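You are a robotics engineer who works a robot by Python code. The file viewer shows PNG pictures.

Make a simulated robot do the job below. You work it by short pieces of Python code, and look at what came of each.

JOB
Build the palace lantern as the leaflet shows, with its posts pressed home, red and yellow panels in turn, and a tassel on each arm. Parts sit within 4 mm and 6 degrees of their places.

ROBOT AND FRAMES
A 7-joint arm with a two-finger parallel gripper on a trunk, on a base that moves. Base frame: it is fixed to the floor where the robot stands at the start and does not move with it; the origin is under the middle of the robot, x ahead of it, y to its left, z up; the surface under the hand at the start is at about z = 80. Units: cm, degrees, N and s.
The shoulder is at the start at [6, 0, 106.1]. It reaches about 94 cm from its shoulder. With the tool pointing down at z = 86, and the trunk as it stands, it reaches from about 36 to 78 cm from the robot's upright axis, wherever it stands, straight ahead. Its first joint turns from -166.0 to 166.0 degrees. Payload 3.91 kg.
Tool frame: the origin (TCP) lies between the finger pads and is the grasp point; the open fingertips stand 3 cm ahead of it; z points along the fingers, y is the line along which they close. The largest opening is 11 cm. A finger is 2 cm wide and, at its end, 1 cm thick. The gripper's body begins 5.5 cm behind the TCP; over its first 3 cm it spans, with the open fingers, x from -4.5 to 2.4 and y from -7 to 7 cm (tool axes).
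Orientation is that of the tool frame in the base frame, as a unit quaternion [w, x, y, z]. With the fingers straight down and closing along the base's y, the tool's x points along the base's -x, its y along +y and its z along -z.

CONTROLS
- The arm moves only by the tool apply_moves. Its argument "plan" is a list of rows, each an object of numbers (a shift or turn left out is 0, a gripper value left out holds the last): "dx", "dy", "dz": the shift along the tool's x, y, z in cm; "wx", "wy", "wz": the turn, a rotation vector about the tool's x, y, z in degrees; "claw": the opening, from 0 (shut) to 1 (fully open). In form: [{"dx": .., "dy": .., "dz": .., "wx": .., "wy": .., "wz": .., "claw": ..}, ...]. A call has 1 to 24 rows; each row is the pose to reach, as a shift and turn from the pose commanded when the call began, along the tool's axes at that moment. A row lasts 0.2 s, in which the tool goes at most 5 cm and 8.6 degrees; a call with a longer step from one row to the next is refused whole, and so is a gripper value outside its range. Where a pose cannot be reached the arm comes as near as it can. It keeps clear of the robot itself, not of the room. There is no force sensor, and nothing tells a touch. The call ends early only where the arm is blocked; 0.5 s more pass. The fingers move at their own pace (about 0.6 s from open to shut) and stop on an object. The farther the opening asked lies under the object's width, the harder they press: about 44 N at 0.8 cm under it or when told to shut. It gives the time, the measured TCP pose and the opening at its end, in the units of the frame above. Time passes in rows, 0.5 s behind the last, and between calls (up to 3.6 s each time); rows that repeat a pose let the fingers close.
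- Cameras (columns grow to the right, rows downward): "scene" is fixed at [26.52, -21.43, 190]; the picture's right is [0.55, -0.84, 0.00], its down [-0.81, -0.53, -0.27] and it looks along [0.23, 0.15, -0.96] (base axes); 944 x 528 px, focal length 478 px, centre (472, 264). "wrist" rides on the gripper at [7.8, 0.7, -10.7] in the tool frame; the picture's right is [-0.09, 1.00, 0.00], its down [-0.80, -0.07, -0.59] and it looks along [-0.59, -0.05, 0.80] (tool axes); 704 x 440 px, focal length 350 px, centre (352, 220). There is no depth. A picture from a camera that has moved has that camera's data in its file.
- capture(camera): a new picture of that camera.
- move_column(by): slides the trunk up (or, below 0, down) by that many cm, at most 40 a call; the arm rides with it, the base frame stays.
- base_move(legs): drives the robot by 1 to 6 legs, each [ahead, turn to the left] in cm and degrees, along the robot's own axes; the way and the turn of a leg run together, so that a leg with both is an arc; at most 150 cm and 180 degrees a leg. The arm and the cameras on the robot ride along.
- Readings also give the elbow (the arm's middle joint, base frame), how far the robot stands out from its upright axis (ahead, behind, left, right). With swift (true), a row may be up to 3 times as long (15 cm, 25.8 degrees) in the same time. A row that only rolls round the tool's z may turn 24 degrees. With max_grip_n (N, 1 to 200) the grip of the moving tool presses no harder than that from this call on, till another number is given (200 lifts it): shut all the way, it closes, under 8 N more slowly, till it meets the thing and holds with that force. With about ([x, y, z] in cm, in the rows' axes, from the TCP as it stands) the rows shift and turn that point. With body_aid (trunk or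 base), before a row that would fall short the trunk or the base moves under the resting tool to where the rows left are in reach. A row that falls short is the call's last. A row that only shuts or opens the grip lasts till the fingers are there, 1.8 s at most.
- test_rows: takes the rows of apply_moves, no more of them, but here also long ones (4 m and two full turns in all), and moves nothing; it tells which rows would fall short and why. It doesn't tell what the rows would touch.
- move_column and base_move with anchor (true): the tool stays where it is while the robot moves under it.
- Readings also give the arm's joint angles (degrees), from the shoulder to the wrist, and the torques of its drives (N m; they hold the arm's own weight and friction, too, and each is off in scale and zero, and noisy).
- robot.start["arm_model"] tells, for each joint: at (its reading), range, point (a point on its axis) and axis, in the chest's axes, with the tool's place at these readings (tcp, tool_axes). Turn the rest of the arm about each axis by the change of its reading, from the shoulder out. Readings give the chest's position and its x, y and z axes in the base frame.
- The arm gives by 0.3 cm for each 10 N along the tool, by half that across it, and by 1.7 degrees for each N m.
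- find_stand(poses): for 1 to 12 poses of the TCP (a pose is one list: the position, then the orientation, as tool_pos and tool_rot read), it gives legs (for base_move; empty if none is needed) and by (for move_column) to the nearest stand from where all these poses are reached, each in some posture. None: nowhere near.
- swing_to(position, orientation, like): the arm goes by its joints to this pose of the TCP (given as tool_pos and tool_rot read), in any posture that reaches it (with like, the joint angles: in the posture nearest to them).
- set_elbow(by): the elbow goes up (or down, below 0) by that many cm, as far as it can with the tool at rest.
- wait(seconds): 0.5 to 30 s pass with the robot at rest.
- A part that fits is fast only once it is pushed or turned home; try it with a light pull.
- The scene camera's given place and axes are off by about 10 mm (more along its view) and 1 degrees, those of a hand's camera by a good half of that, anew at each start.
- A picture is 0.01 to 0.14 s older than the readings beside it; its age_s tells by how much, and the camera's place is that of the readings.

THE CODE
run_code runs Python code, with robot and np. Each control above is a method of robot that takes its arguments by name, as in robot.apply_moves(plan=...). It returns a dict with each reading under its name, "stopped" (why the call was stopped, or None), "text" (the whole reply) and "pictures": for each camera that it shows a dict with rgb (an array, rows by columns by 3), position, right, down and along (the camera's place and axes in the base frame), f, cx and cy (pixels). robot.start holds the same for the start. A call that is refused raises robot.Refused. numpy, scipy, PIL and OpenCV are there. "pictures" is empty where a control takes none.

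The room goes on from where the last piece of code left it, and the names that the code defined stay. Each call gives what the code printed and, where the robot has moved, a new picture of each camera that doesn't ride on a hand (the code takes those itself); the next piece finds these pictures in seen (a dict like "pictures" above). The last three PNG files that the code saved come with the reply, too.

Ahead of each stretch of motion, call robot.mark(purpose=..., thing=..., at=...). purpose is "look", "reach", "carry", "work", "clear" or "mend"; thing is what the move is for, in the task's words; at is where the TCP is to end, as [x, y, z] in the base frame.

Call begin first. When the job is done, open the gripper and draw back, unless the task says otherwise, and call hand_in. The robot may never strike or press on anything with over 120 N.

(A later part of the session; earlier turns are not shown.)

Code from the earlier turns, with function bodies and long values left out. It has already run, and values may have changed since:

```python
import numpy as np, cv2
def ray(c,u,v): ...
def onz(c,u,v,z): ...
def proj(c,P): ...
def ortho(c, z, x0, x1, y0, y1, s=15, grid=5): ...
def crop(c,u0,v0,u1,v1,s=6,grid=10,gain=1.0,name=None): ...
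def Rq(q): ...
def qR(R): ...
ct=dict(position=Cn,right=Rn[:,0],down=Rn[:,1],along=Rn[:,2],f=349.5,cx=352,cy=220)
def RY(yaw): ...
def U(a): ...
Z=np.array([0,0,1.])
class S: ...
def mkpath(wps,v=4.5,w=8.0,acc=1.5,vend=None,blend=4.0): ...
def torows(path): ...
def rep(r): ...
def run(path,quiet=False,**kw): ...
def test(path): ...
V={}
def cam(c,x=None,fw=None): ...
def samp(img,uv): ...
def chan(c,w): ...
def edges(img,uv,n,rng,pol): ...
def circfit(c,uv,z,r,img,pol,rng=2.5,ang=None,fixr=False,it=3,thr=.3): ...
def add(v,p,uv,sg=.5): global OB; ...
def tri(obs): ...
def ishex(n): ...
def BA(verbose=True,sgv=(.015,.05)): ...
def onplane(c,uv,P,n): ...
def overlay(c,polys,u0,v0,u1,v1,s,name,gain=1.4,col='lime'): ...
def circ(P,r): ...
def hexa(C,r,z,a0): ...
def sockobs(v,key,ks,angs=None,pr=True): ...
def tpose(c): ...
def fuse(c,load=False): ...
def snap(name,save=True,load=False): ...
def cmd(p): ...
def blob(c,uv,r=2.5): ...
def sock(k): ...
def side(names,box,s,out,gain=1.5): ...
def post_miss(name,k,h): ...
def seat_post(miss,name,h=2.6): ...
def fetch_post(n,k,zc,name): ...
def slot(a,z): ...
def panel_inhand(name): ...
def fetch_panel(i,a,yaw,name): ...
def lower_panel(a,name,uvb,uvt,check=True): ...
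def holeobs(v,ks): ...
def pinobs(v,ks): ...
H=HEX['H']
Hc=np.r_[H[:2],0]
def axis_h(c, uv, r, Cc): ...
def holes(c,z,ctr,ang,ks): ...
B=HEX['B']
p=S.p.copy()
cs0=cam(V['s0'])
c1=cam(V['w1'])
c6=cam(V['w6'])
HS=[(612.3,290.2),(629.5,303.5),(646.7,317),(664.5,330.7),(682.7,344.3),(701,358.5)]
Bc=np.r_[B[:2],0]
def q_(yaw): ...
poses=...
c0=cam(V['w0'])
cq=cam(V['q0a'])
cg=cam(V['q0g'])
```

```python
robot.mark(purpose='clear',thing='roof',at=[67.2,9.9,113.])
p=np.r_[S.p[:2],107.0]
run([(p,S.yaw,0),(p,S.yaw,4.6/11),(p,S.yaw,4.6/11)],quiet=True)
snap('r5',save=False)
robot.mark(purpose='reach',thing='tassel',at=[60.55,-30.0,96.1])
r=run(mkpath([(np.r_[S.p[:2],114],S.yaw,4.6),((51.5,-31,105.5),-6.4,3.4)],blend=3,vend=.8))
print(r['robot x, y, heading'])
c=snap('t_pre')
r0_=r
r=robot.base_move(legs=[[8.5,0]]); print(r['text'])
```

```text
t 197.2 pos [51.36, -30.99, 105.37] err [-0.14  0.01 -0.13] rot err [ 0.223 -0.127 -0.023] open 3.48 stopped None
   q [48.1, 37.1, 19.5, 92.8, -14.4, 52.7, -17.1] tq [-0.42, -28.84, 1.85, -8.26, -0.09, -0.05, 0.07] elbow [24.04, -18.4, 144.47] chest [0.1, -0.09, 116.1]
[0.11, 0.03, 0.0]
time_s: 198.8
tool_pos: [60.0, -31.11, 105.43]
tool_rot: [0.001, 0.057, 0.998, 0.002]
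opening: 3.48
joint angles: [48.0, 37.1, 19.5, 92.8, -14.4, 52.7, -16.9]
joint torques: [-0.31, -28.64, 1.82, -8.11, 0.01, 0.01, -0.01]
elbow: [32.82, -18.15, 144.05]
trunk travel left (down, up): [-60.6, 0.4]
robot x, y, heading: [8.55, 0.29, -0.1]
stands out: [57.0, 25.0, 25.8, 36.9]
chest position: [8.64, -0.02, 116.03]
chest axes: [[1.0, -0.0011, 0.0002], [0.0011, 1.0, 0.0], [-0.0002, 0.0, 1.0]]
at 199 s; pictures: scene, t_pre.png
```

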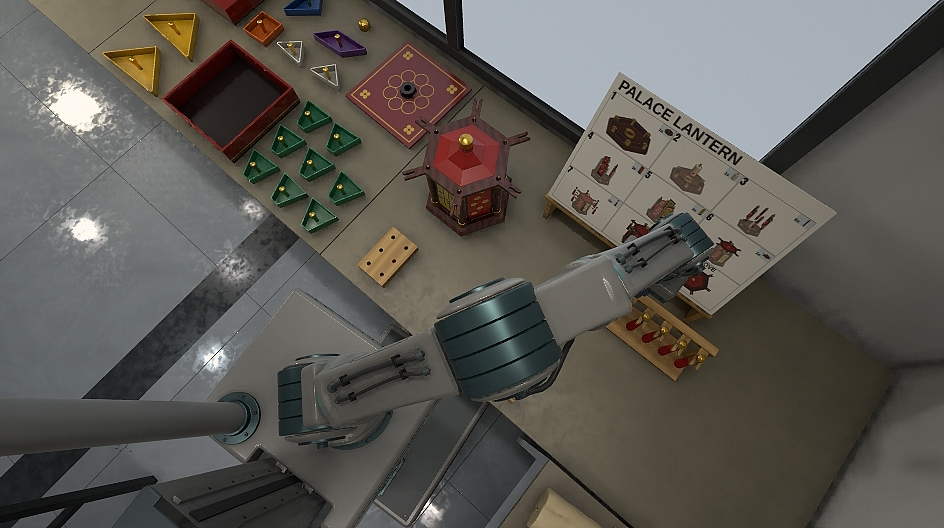

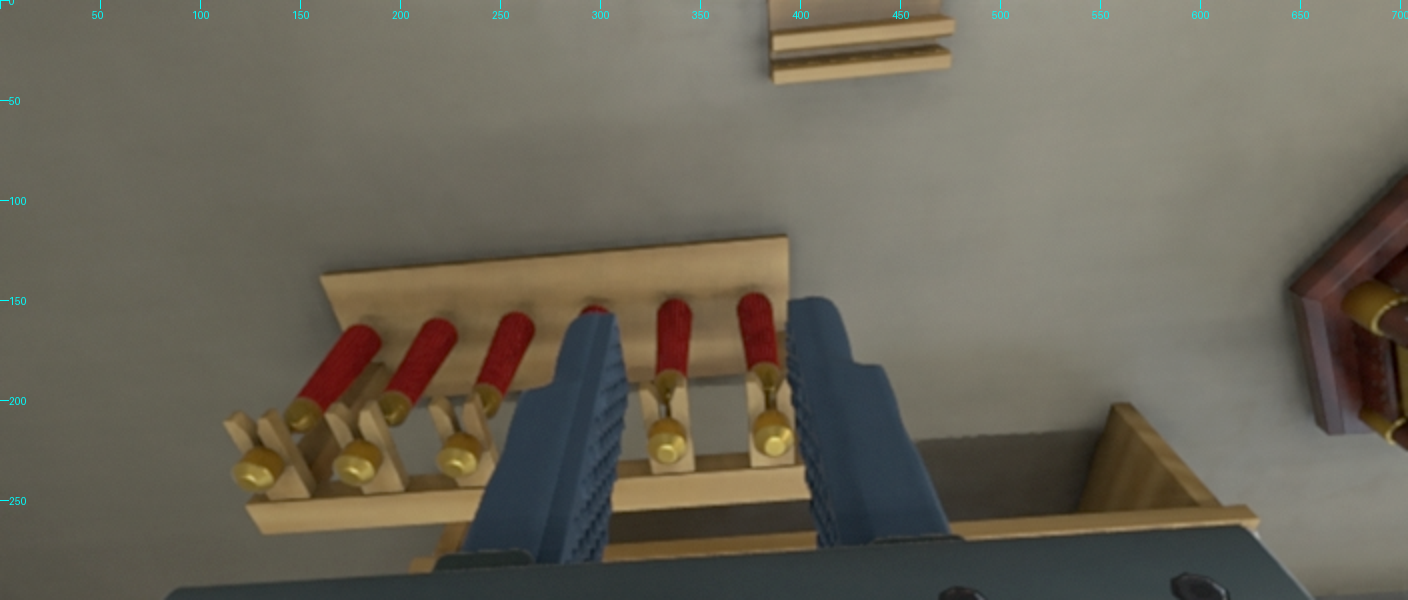

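```python
S.last=r; S.p=S.p+[8.55,-.03,0]; S.yaw-=.06; S.R=RY(S.yaw)
c=snap('t0'); print(tpose(c['raw'])[0]-S.p)
crop(c,60,30,420,290,4,10,1.4,'a.png')
crop(V['t_pre'],100,130,420,280,5,10,1.4,'b.png')
```

```text
[ 0.037 -0.109  0.004]
at 199 s; pictures: t0.png, a.png, b.png
```

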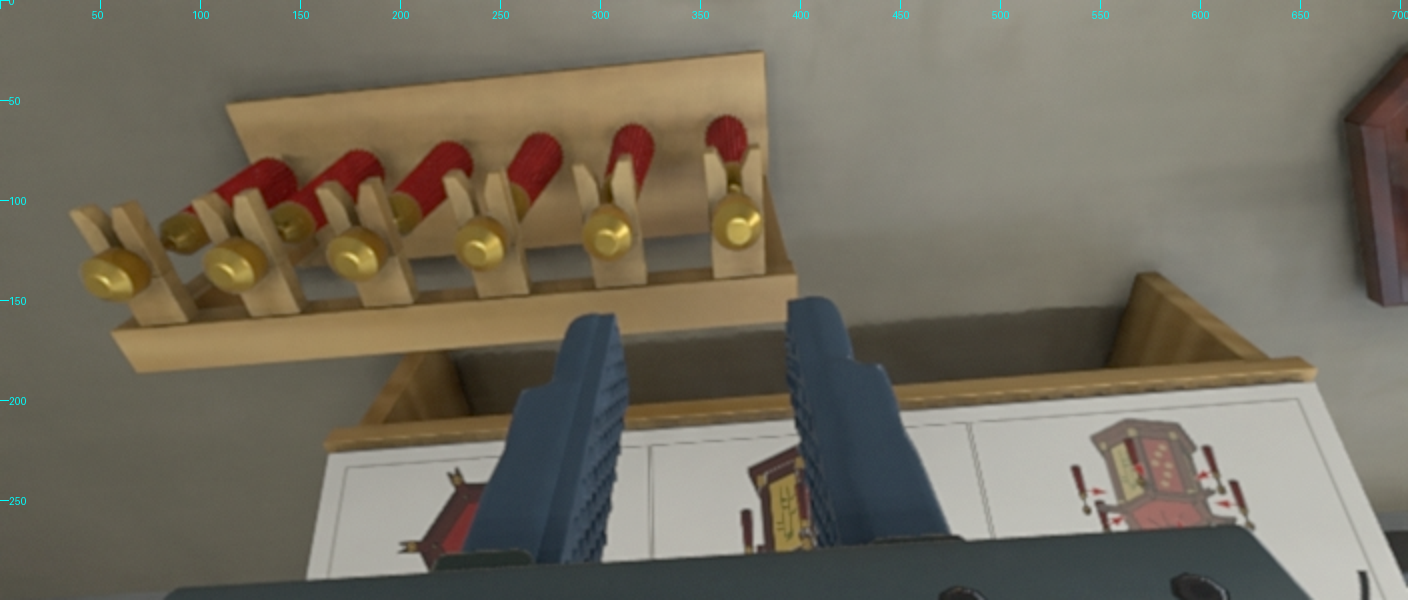

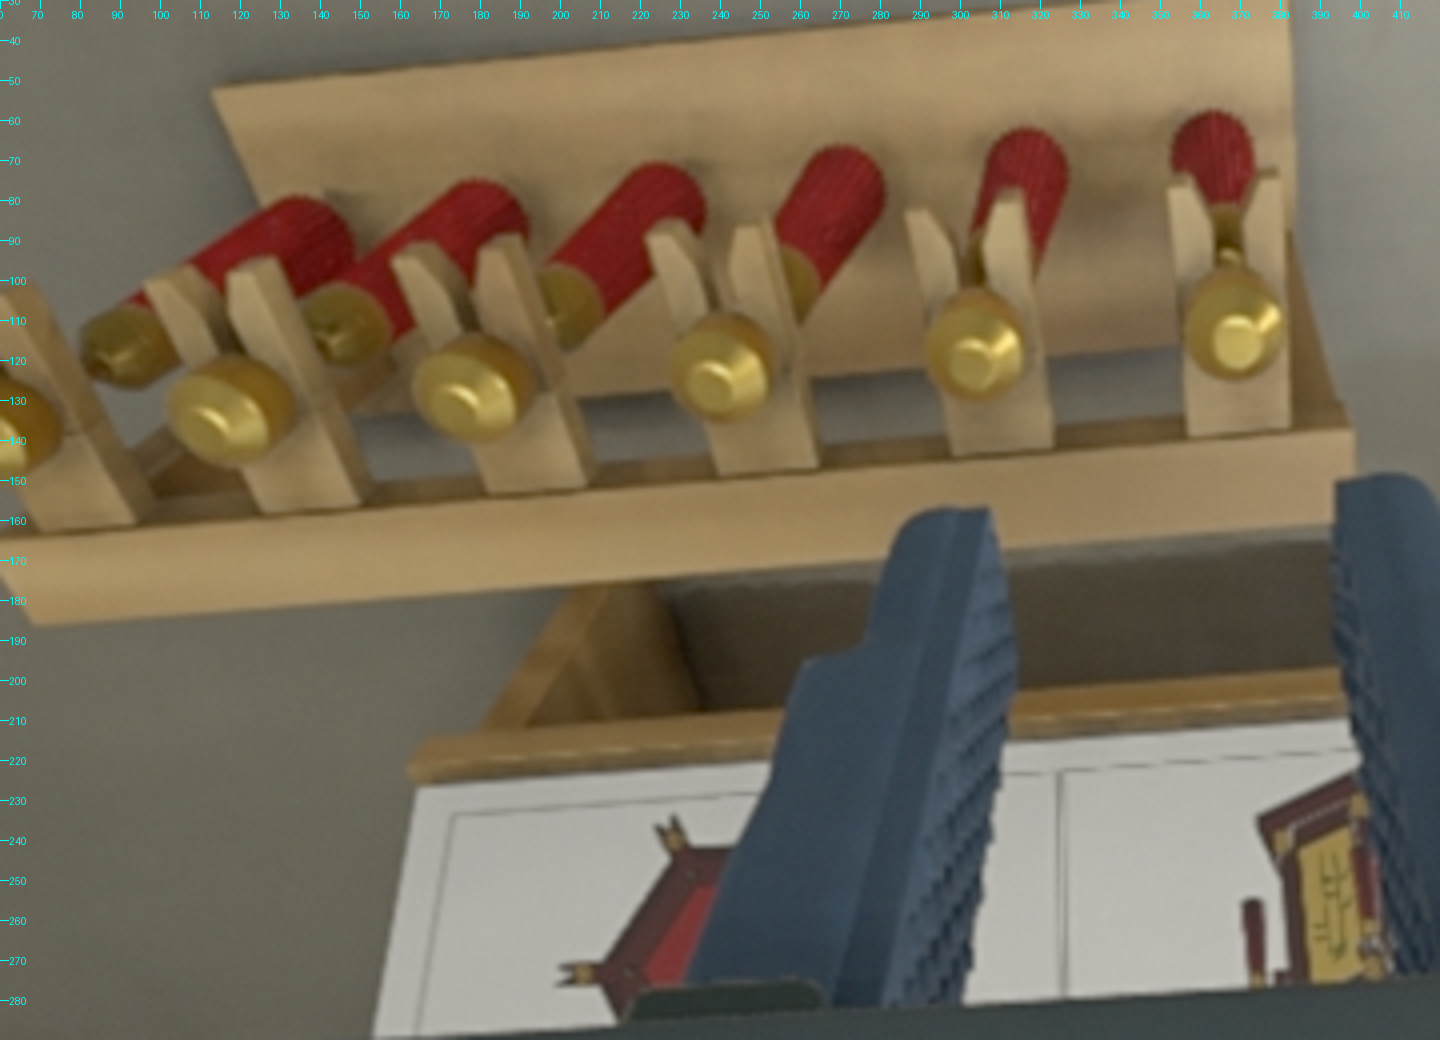

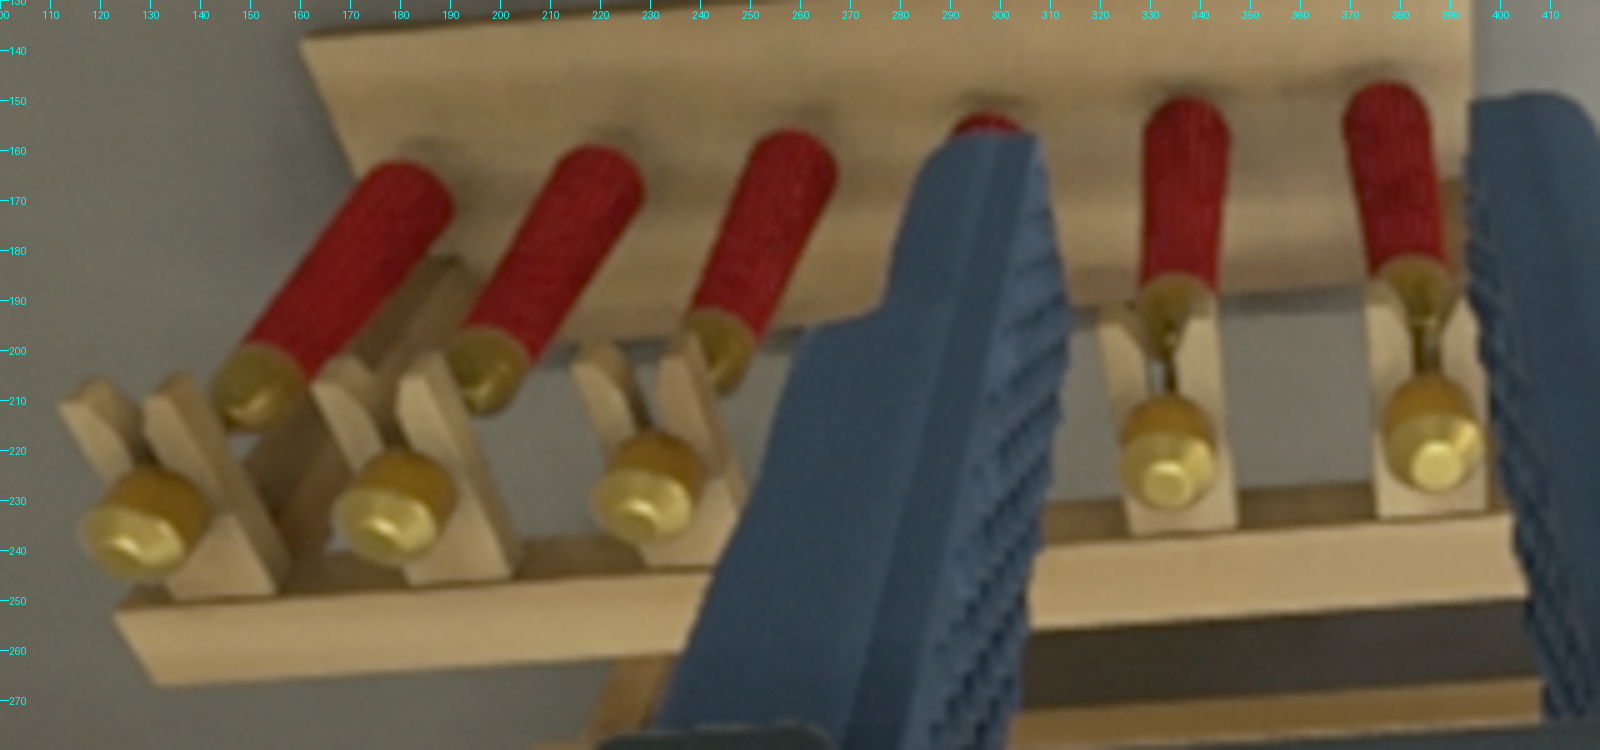

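```python
ca=cam(V['t_pre']);cb=cam(V['t0'])
crop(ca,355,135,410,260,12,5,1.4,'a.png');crop(cb,340,50,410,170,12,5,1.4,'b.png')
crop(cb,190,225,260,290,20,5,1.5,'c.png')
for n,a_,b_,s_ in [('bar fr',(122.5,252),(55.5,165),(714.3,356.7)),('bar br',(131.3,267.3),(68,186.5),(719.3,350)),('base fr',(159.8,137.5),(113.3,52.5),None),('root0 r',(375.7,233.5),(357,139),None),('root0 l',(397,232),(382.5,137.3),None)]:
    print(n,tri([(ca,a_),(cb,b_)]), tri([(ca,a_),(cs0,s_)]) if s_ else '', tri([(cb,b_),(cs0,s_)]) if s_ else '')
```

```text
bar fr [ 60.257 -53.154  92.983] [ 60.256 -53.122  93.01 ] [ 60.252 -53.106  93.033]
bar br [ 62.003 -53.336  93.104] [ 61.974 -53.314  93.112] [ 61.971 -53.313  93.14 ]
base fr [ 55.16  -52.892  80.05 ]  
root0 r [ 62.633 -31.135  92.924]  
root0 l [ 62.902 -29.352  92.831]
at 199 s; pictures: a.png, b.png, c.png
```

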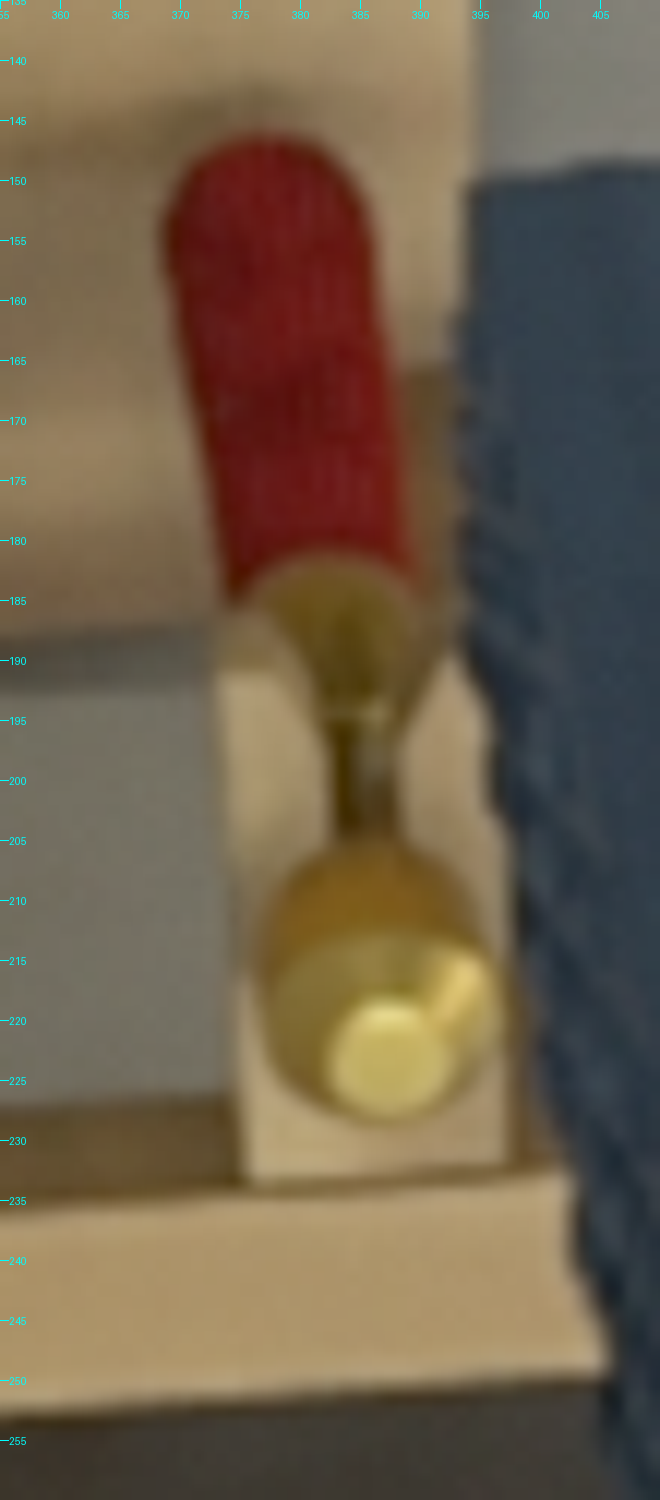

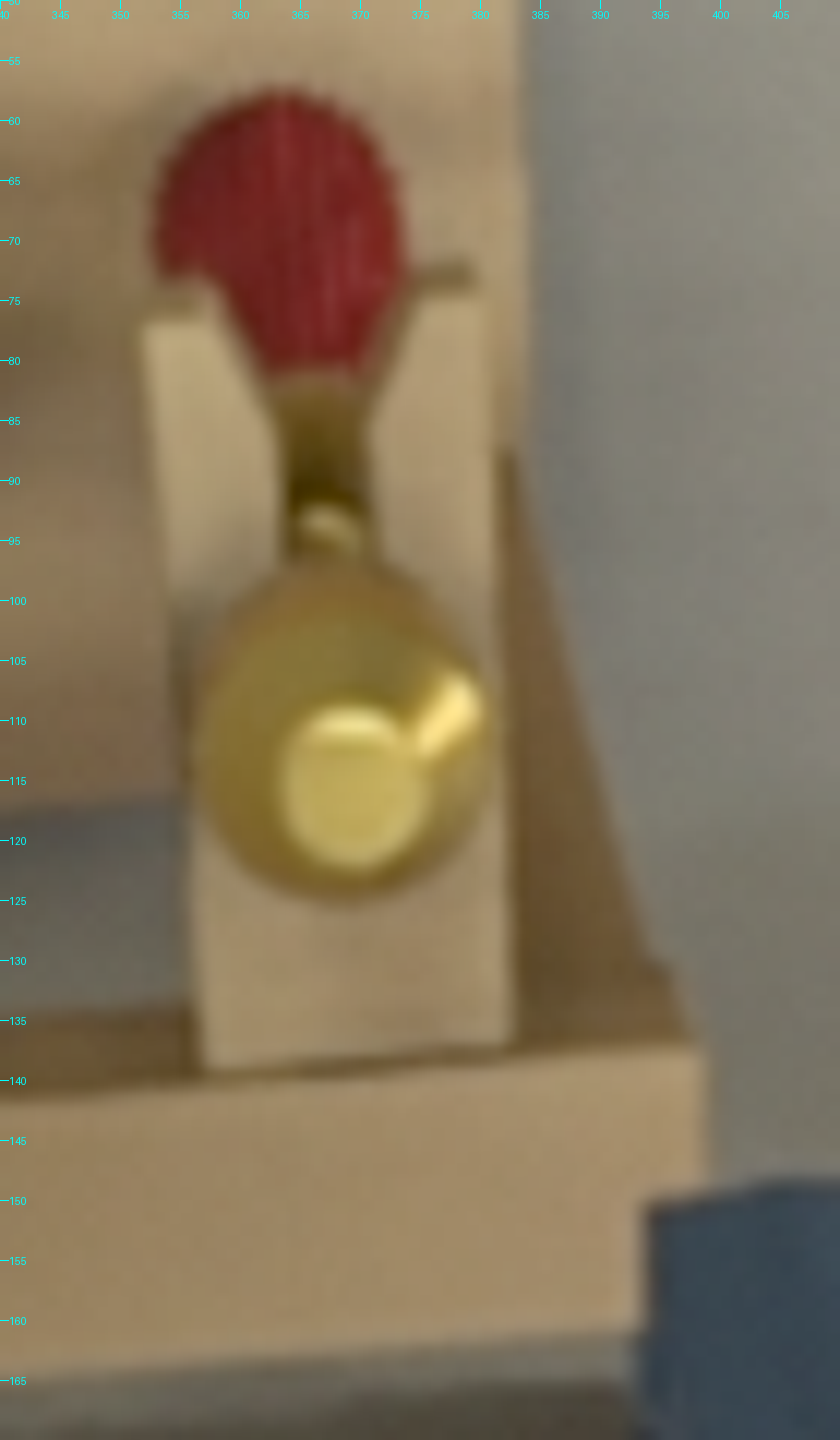

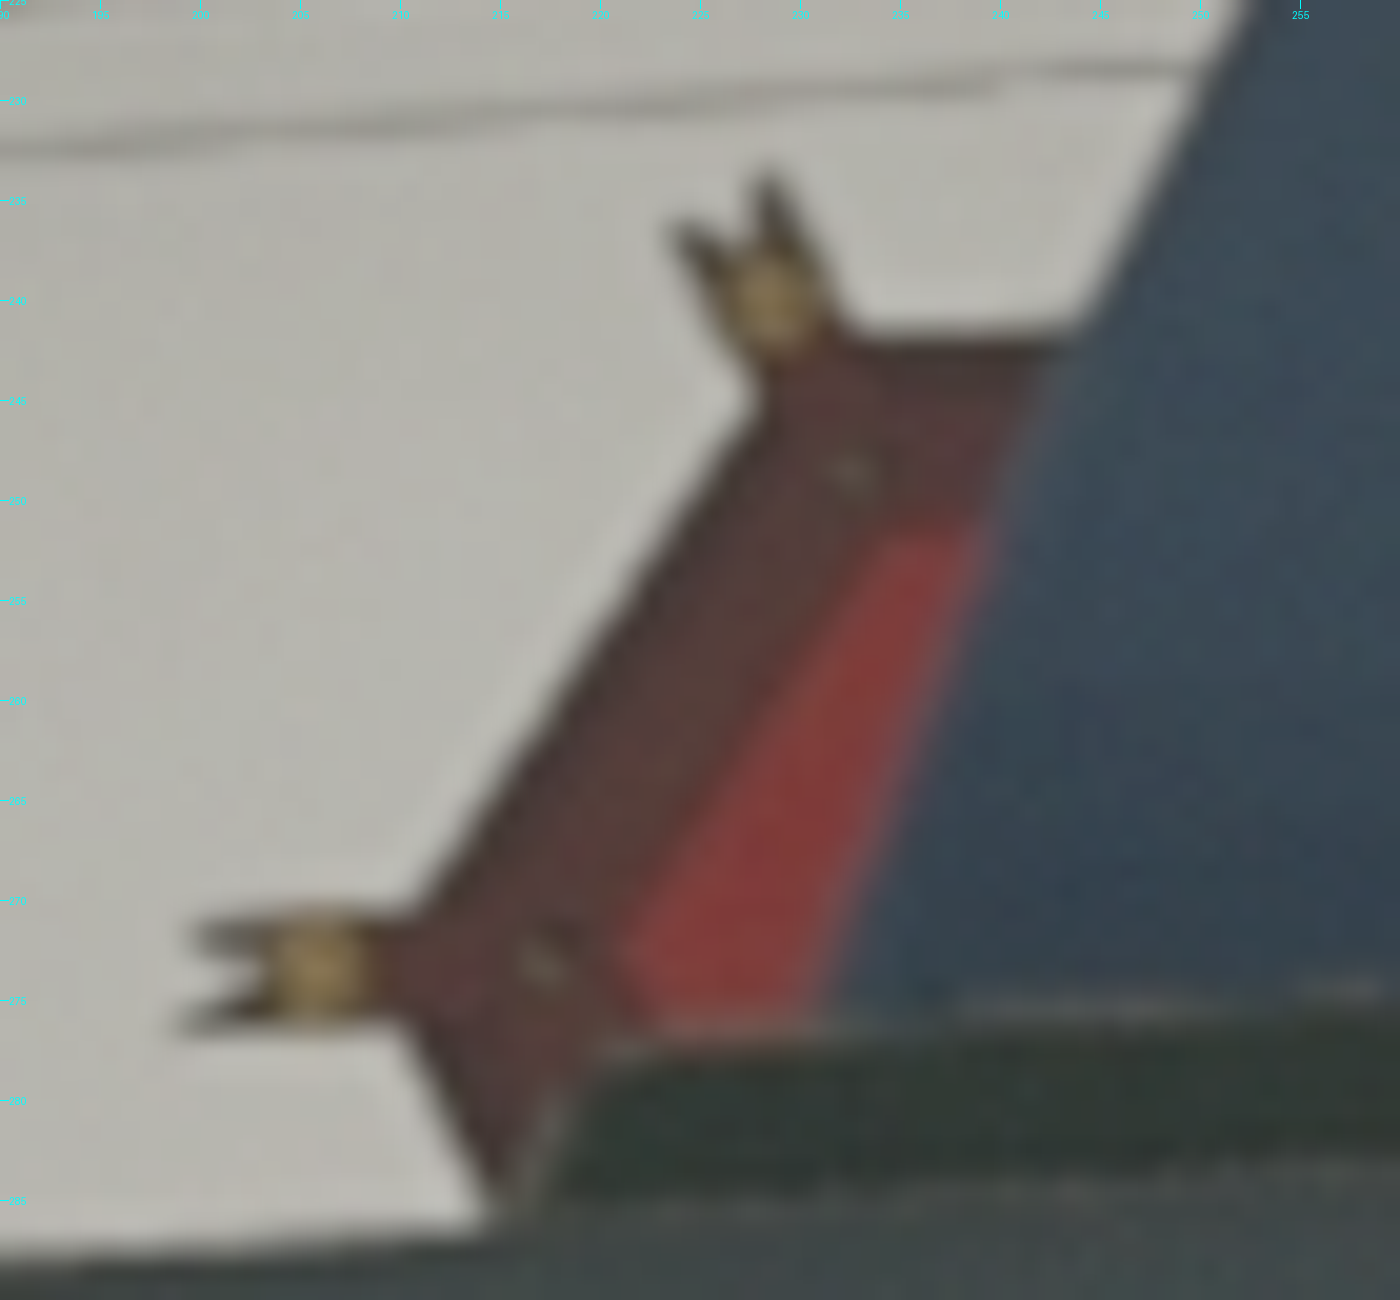

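```python
Ht=tri([(ca,(387.3,223.2)),(cb,(369.4,115.7))]);print('head flat top',Ht)
TX=U(-6.35)
for n,uv,r_ in [('drum top front',(386.5,212.3),.83),('drum bottom front',(385.8,204.7),.83),('cap top',(384.5,194.3),.2),('skirt top',(382.5,181),.75),('skirt bottom',(377.3,146),.95)]:
    print(n,onplane(ca,uv,Ht-r_*TX,TX))
print('drum dia',np.linalg.norm(onz(cb,356.5,113.3,93.9)-onz(cb,381,112,93.9)))
for n,a_,b_ in [('tip r',(373.2,191),(352,77)),('tip l in',(392.5,190),(375,74.7)),('throat r',(382,197),(363,87)),('throat l',(388.5,196.5),(370.7,86))]:
    P=tri([(ca,a_),(cb,b_)]);print(n,P,(P-Ht)@TX,(P-Ht)@U(83.65))
TH=[]
for a_,b_ in [((387.3,223.2),(369.4,115.7)),((333.3,226.5),(303,119)),(None,(238,125.3)),((227.5,233),(174.5,131)),((177,236.3),(113,136.8)),((125.7,239),(52.5,141.5))]:
    TH.append(onz(cb,*b_,Ht[2])); print(TH[-1], tri([(ca,a_),(cb,b_)]) if a_ else '')
# roof fork from r1 / r3 pictures
crop(V['r1'],55,0,200,85,10,5,1.5,'a.png'); crop(V['w4'],610,0,704,95,10,5,1.5,'b.png')
```

```text
head flat top [ 60.625 -29.991  94.378]
drum top front [ 59.8   -29.897  94.078]
drum bottom front [ 59.804 -29.865  93.04 ]
cap top [ 60.439 -29.855  90.525]
skirt top [ 59.886 -29.849  89.197]
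skirt bottom [ 59.685 -29.844  82.377]
drum dia 1.5730781216087115
tip r [ 58.528 -30.681  92.755] -2.007732345410529 -0.9171465336349658
tip l in [ 58.639 -29.211  92.903] -2.0600305934161858 0.5557647331042656
throat r [ 59.318 -30.098  92.594] -1.2863414755652092 -0.25084248400467685
throat l [ 59.34  -29.591  92.644] -1.320768746931772 0.25595035627666196
[ 60.625 -30.01   94.378] [ 60.625 -29.991  94.378]
[ 60.008 -34.177  94.378] [ 59.917 -34.108  94.644]
[ 59.59  -38.373  94.378] 
[ 59.145 -42.539  94.378] [ 59.17  -42.567  94.284]
[ 58.724 -46.659  94.378] [ 58.77  -46.752  94.185]
[ 58.24  -50.739  94.378] [ 58.338 -51.097  93.98 ]
at 199 s; pictures: a.png, b.png
```

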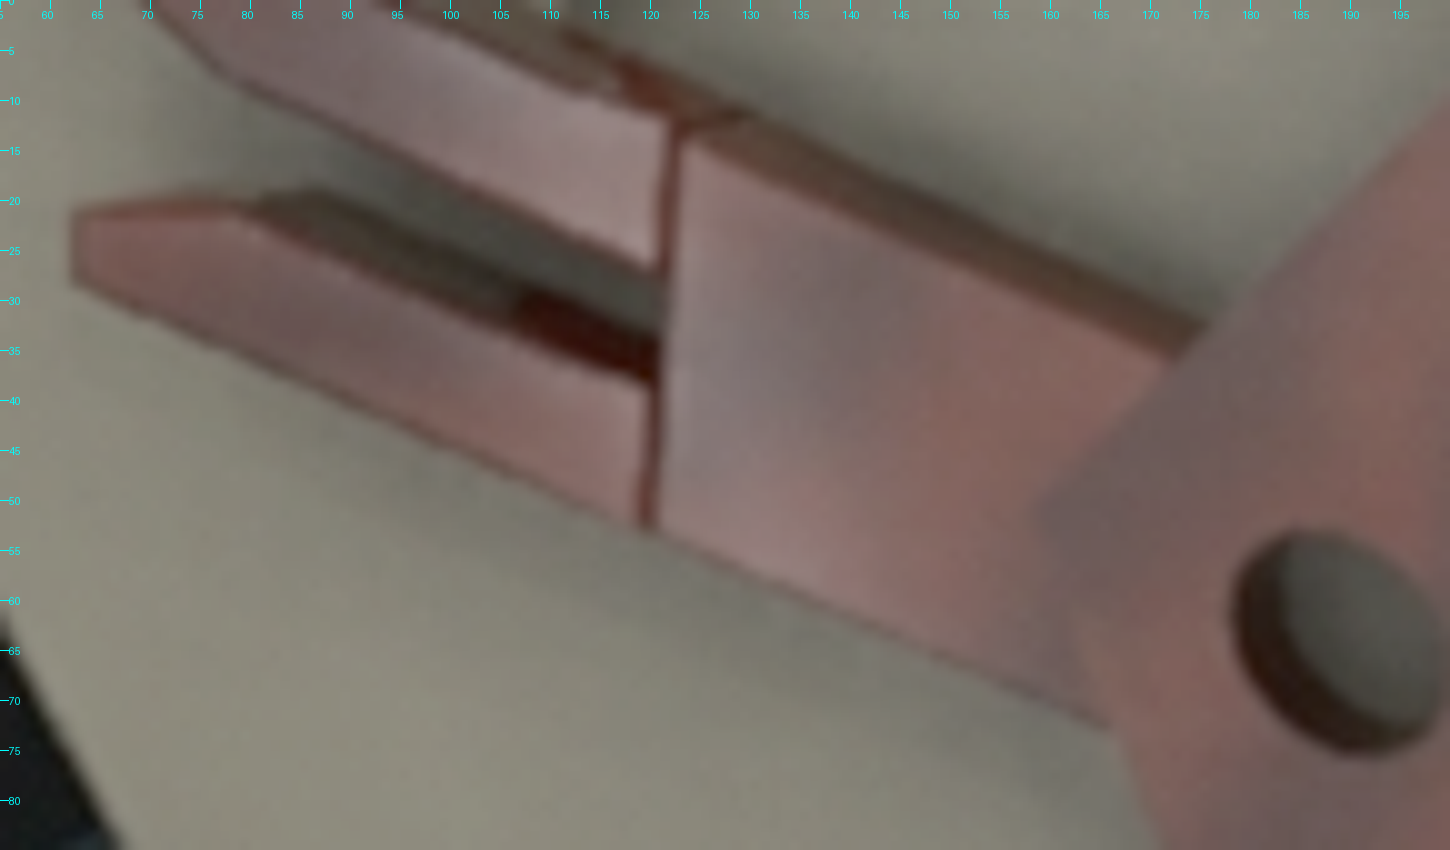

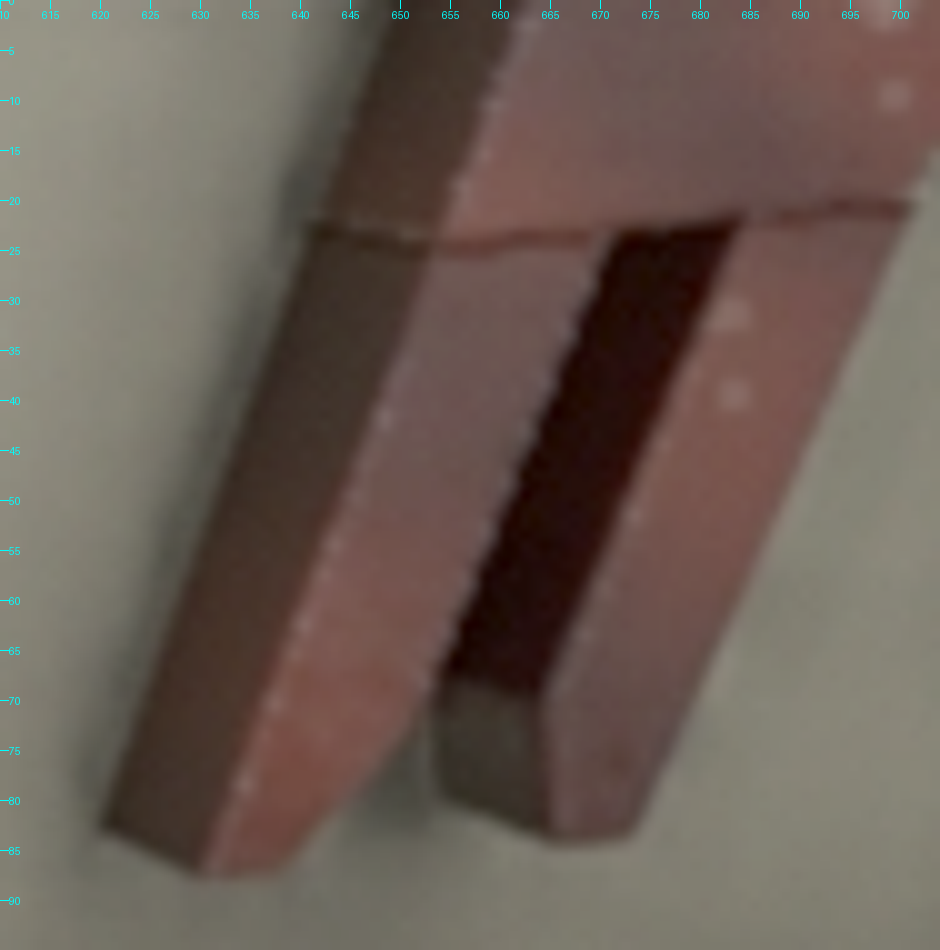

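```python
c=cam(V['r1'])
for n,uv in [('slot end a',(121,27.5)),('slot end b',(120.3,38.7)),('throat',(79,20.5)),('tip in',(62.5,21)),('tip out',(62.3,28)),('seam out',(119.5,53))]:
    d=onz(c,*uv,H[2])-Hc; print(n,'%.2f %.2f'%(d@U(H[3]+120),d@U(H[3]+210)))
for v in ('r4','r5'):
    c=cam(V[v]); print(v,c['fp'])
    for k,uv in [(2,(120.7,33)),(3,(204.5,232.8)),(5,(520.5,212))]:
        d=onz(c,*uv,100.0)-Bc; print(k,'%.2f %.2f'%(d@U(B[3]+60*k),d@U(B[3]+60*k+90)))
pol=[]
RP=dict(c=np.r_[B[:2],100.0],a=B[3])
def fork(k,RP=RP):
    e=U(RP['a']+60*k);t=U(RP['a']+60*k+90)
    return np.array([RP['c']+r*e+s*t for r,s in [(9.8,.92),(14.1,.92),(14.1,.6),(13.35,.26),(11.72,.26),(11.72,-.26),(13.35,-.26),(14.1,-.6),(14.1,-.92),(9.8,-.92)]])
overlay(cam(V['r5']),[fork(k) for k in range(6)]+[circ(RP['c']+8.5*U(B[3]+60*k),.5) for k in range(6)],40,0,620,280,3,'a.png')
```

```text
slot end a 11.48 -0.27
slot end b 11.48 0.22
throat 13.17 0.22
tip in 13.83 0.55
tip out 13.84 0.86
seam out 11.47 0.87
r4 [ 67.14    9.89  107.001]
2 11.57 0.04
3 11.63 -0.09
5 11.35 -0.08
r5 [ 67.238   9.871 106.999]
2 11.47 -0.01
3 11.54 -0.03
5 11.45 -0.04
at 199 s; pictures: a.png
```

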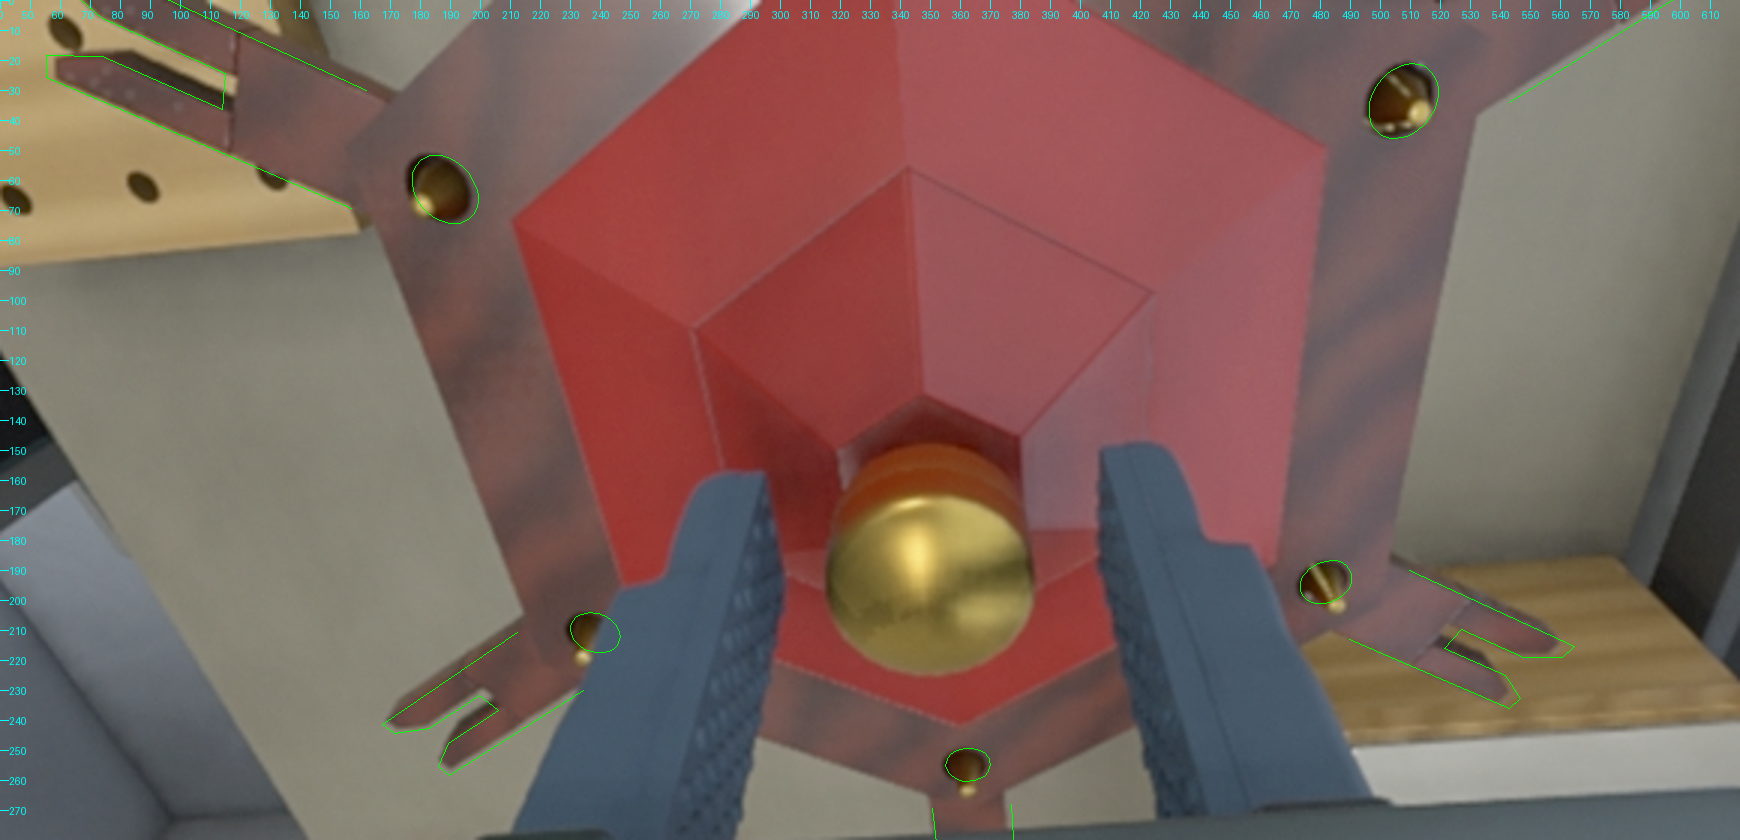

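```python
TY=U(83.65)
TP=[np.array([60.58,-30.0,96.17])-4.2*i*TY for i in range(6)]
BIAS=np.array([0.0,0.02,-0.04])
r=run(mkpath([(cmd(TP[0]+Z*4),-6.35,2.8),(cmd(TP[0]),-6.35,2.8)],vend=.45,blend=2))
snap('t0a',save=False)
r=run([(S.p,S.yaw,0.0)],max_grip_n=20)
c=snap('t0g')
side(['t0a','t0g'],(305,70,405,230),8,'a.png')
```

```text
t 200.6 pos [60.71, -29.86, 96.12] err [ 0.13  0.16 -0.09] rot err [ 0.35   0.095 -0.188] open 2.89 stopped None
   q [44.5, 45.4, 16.3, 94.9, -16.9, 42.4, -13.8] tq [-0.44, -30.18, 1.32, -7.06, -0.13, -0.05, 0.04] elbow [36.69, -19.78, 140.35] chest [8.68, -0.03, 116.03]
t 201.9 pos [60.72, -29.89, 96.09] err [ 0.14  0.13 -0.12] rot err [ 0.356  0.21  -0.302] open 1.5 stopped None
   q [44.5, 45.5, 16.2, 94.8, -16.9, 42.4, -13.8] tq [-0.51, -30.29, 1.5, -7.43, -0.03, 0.01, -0.02] elbow [36.69, -19.78, 140.35] chest [8.68, -0.03, 116.03]
at 202 s; pictures: scene, t0g.png, a.png
```

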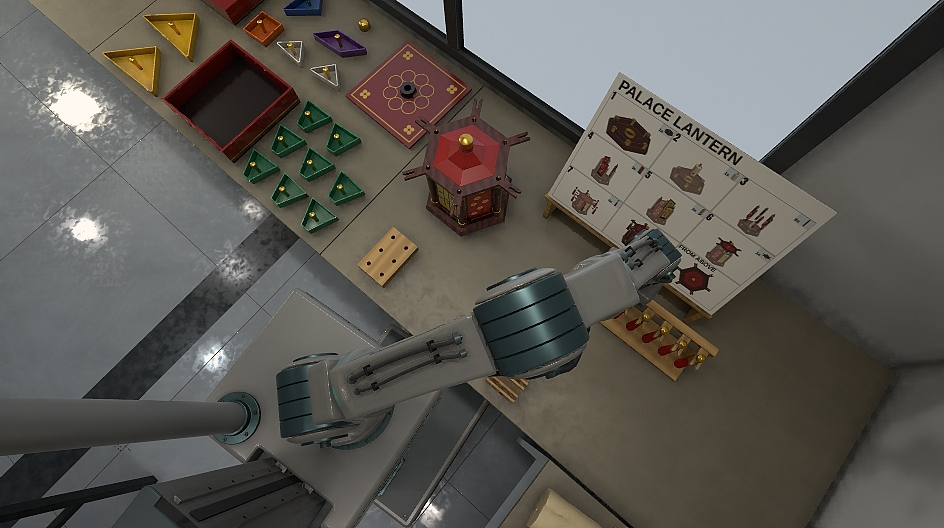

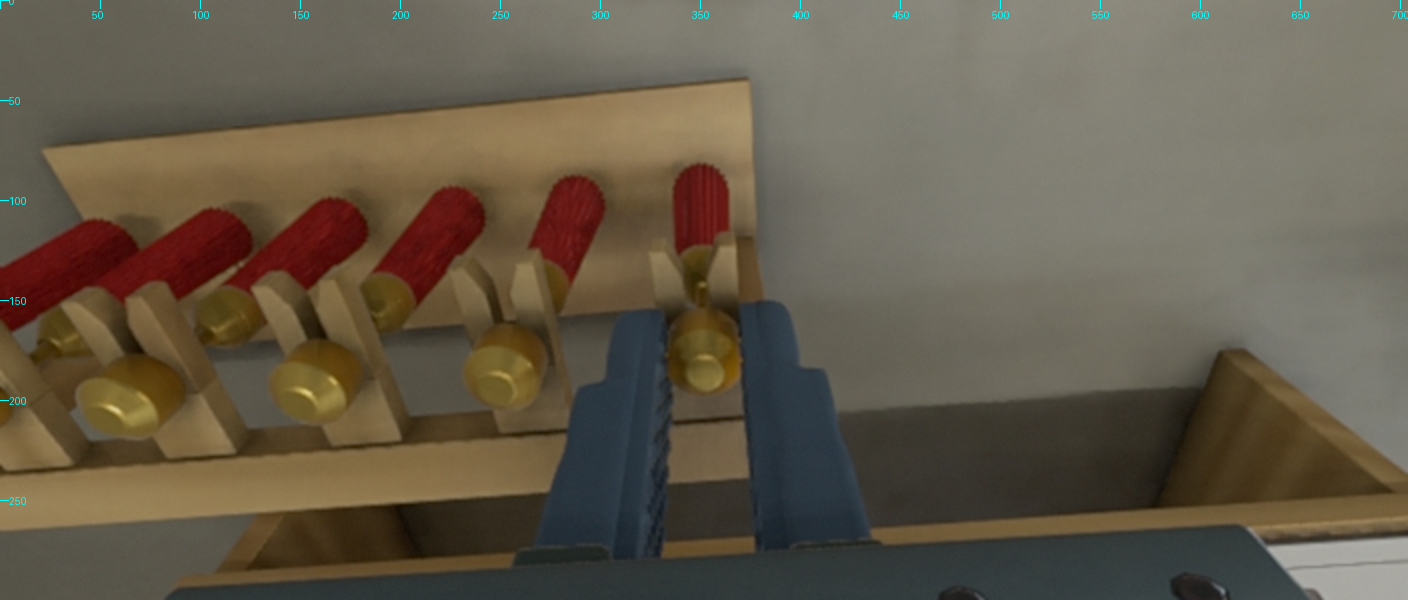

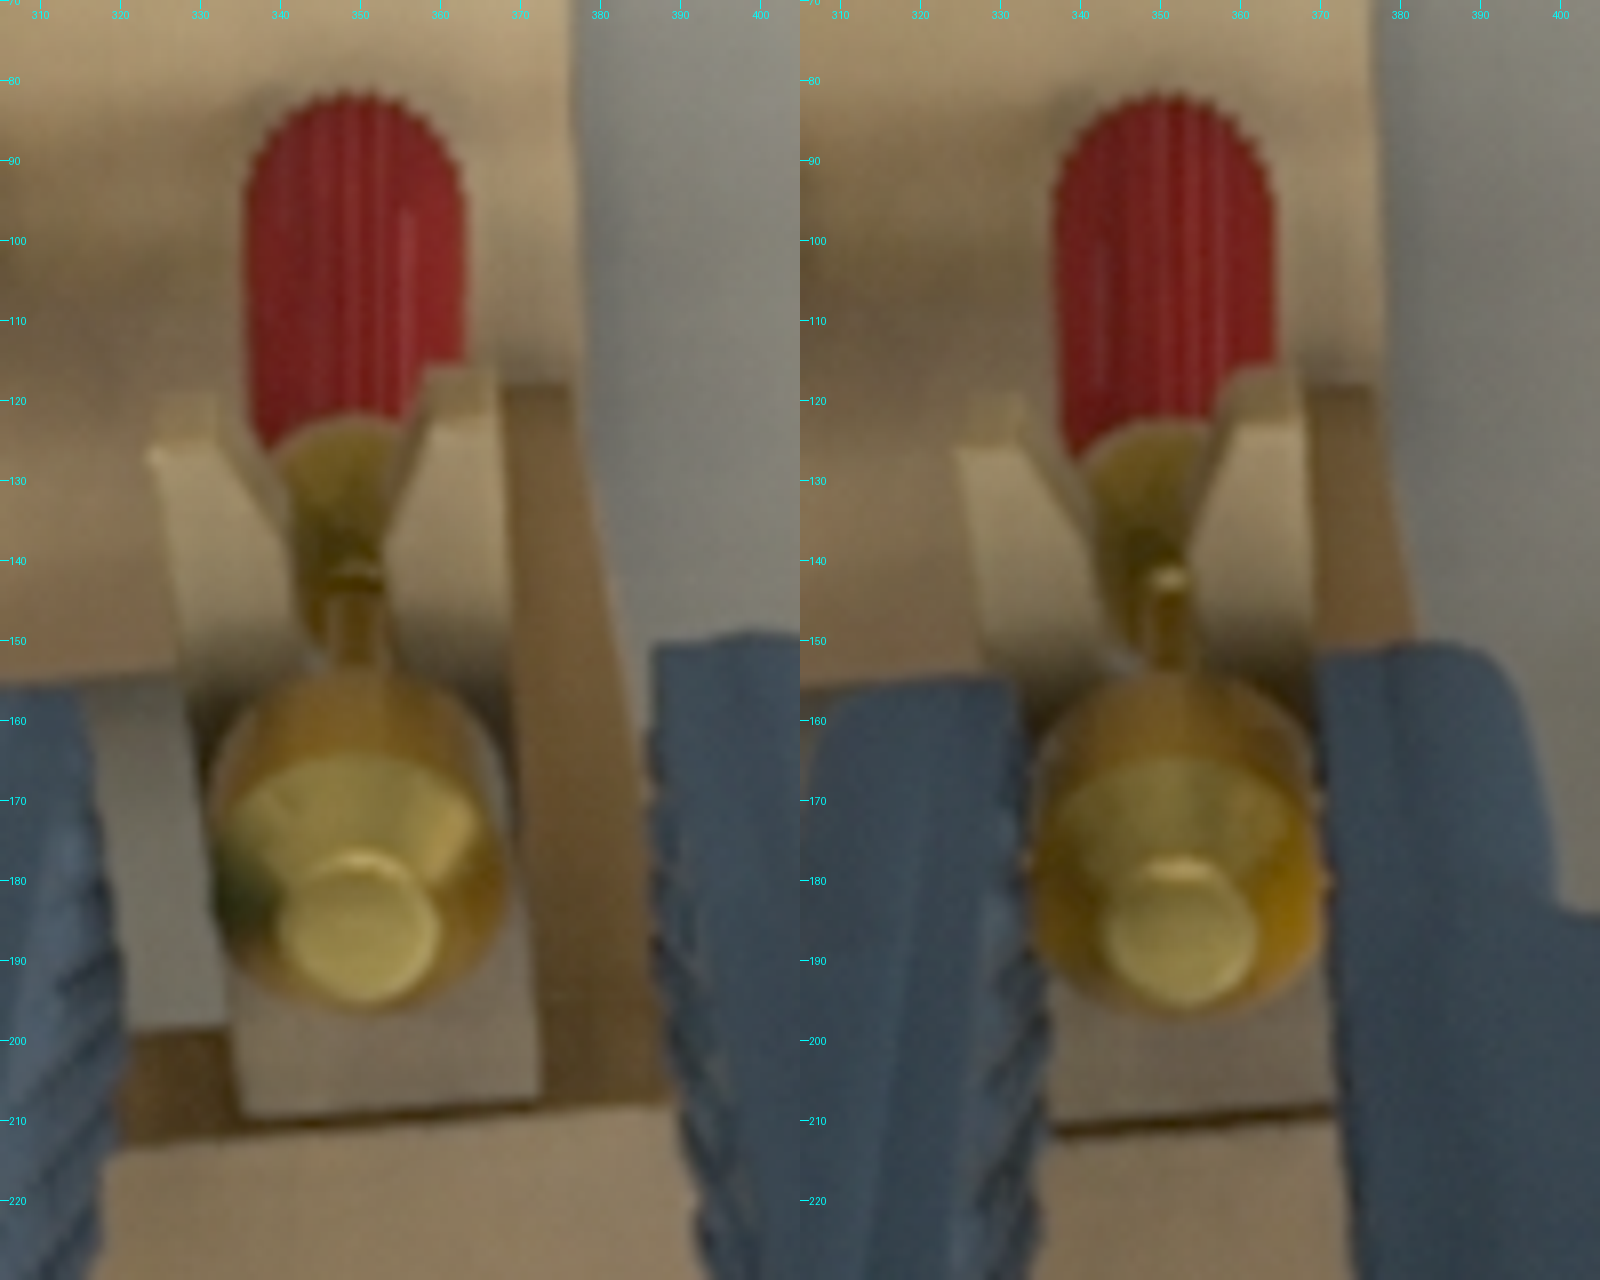

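```python
ctl=cam(ct)
print('head',tri([(ca,(387.3,223.2)),(cb,(369.4,115.7)),(cam(V['t0a']),(350,186))]))
cg=cam(V['t0g']); hz=cg['fp'][2]-94.38
print('in hand',onz(ctl,352.7,186.2,hz), 'fp',cg['fp'])
for i,uv in [(1,(248,193)),(2,(149.5,200)),(3,(55,207))]: print(i,onz(cg,*uv,94.38)-TP[i])
RP['c']=np.array([67.2,9.88,100.0]);RP['a']=23.45
def fork(k):
    e=U(RP['a']+60*k);t=U(RP['a']+60*k+90)
    return np.array([RP['c']+r*e+s*t for r,s in [(9.8,.88),(13.84,.88),(13.84,.56),(13.17,.25),(11.48,.25),(11.48,-.25),(13.17,-.25),(13.84,-.56),(13.84,-.88),(9.8,-.88)]])
def arm(k,r,z): return np.r_[RP['c'][:2],z]+r*U(RP['a']+60*k)
ZT=103.75
g=S.p.copy()
out=[(g+Z*.55,-6.35),(g+Z*.6-4.5*TX,-6.35)]
pa=mkpath(out,v=1.3,acc=.6,vend=2,blend=.3)
def chain(*parts):
    keep=(S.p.copy(),S.yaw,S.claw); res=[]
    for wps,kw in parts:
        p=mkpath(wps,**kw); res+=p; S.p,S.yaw,S.claw=p[-1][0],p[-1][1],p[-1][2]
    S.p,S.yaw,S.claw=keep; return res
def slide_out(g): return [(g+Z*.4,-6.35,0),(g+Z*.6-.35*TX,-6.35,0),(g+Z*.6-1.2*TX,-6.35,0),(g+Z*.6-2.4*TX,-6.35,0),(g+Z*.7-3.8*TX,-6.35,0)]
def carry_path(wps,blend):
    g=S.p.copy(); first=slide_out(g); S.p=first[-1][0]
    p=mkpath([(g+Z*2-6.5*TX,-6.35)]+wps,v=3.8,acc=1.6,vend=.4,blend=[2]+blend); S.p=g
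    return first+p
pa=carry_path([((62,-14,105),0),((69,-7.5,105),6),((80.5,-1.5,104.5),14),((83.3,8.5,ZT),20),(cmd(arm(0,15.4,ZT)),23.45)],[8,3,3,3])
P=np.array([q[0] for q in pa]); print(len(pa)); print(np.c_[P,np.linalg.norm(P[:,:2]-RP['c'][:2],axis=1),[min(np.linalg.norm(p[:2]-arm(k,13.84,0)[:2]) for k in range(6)) for p in P]].round(1))
test(pa[::2]+[pa[-1]])
```

```text
head [ 60.607 -29.997  94.369]
in hand [0.091 0.02  1.749] fp [ 60.673 -29.951  96.129]
1 [-0.081 -0.045 -1.79 ]
2 [-0.114 -0.026 -1.79 ]
3 [-0.125  0.059 -1.79 ]
27
[[ 60.6 -30.   96.6  40.4  26.6]
 [ 60.2 -30.   96.8  40.5  26.7]
 [ 59.4 -29.9  96.8  40.5  26.8]
 [ 58.2 -29.8  96.8  40.6  26.9]
 [ 56.8 -29.6  96.9  40.8  27.2]
 [ 55.6 -29.5  97.5  41.   27.5]
 [ 55.  -27.7  98.9  39.5  26.1]
 [ 56.5 -24.6 100.3  36.1  22.7]
 [ 58.1 -21.6 101.6  32.8  19.3]
 [ 59.7 -18.6 102.9  29.4  15.9]
 [ 61.5 -15.6 104.   26.1  12.4]
 [ 63.7 -12.7 104.8  22.9   9.1]
 [ 66.2 -10.1 105.   20.    6.2]
 [ 69.   -7.7 105.   17.7   5.1]
 [ 72.2  -5.9 104.9  16.5   6.8]
 [ 75.4  -4.2 104.7  16.3   6.5]
 [ 78.6  -2.4 104.6  16.8   4.1]
 [ 80.9   0.3 104.4  16.7   2.9]
 [ 81.9   3.4 104.1  16.    4. ]
 [ 82.7   6.3 103.9  15.9   6.3]
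 [ 82.9   8.8 103.8  15.7   7.3]
 [ 82.7  10.9 103.8  15.5   5.3]
 [ 82.2  12.7 103.8  15.3   3.6]
 [ 81.8  14.  103.8  15.2   2.4]
 [ 81.6  15.  103.8  15.3   1.7]
 [ 81.4  15.7 103.8  15.3   1.5]
 [ 81.3  16.  103.8  15.4   1.6]]
every row is in reach
at 202 s; pictures: scene
```

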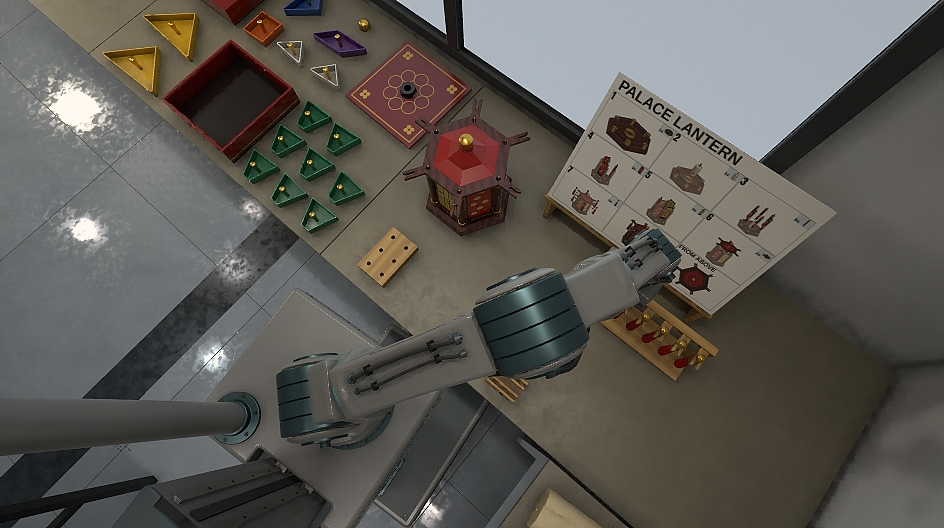

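```python
def take_out():
    g=S.p.copy()
    return [(g+Z*.4,-6.35,0),(g+Z*.6-.35*TX,-6.35,0),(g+Z*.6-1.2*TX,-6.35,0),(g+Z*.6-2.4*TX,-6.35,0),(g+Z*.7-3.7*TX,-6.35,0),(g+Z*.9-4.6*TX,-6.35,0)]
robot.mark(purpose='carry',thing='tassel',at=arm(0,11.8,103.2).tolist())
run(take_out(),quiet=True)
pa=mkpath([((59,-16,104.3),0),((69,-7.7,104.5),6),((81.3,-2.2,104.2),14),((83.6,9,ZT),20),(cmd(arm(0,15.6,ZT)),23.45)],v=3.6,acc=1.3,vend=.4,blend=[8,3,3,3]); print(len(pa))
r=run(pa); c=cam(snap('t0h'))
overlay(c,[fork(0),circ(RP['c']+8.5*U(RP['a']),.5)],290,0,420,220,6,'a.png')
```

```text
22
t 208.5 pos [81.55, 15.98, 103.88] err [ 0.038 -0.088  0.09 ] rot err [ 0.089  0.136 -0.133] open 1.5 stopped None
   q [-3.5, 61.1, 25.0, 50.3, -22.7, 72.5, 0.0] tq [-0.3, -36.98, 2.19, -9.38, 0.03, 0.05, 0.06] elbow [49.32, 3.64, 131.36] chest [8.66, 0.03, 116.24]
at 208 s; pictures: scene, t0h.png, a.png
```

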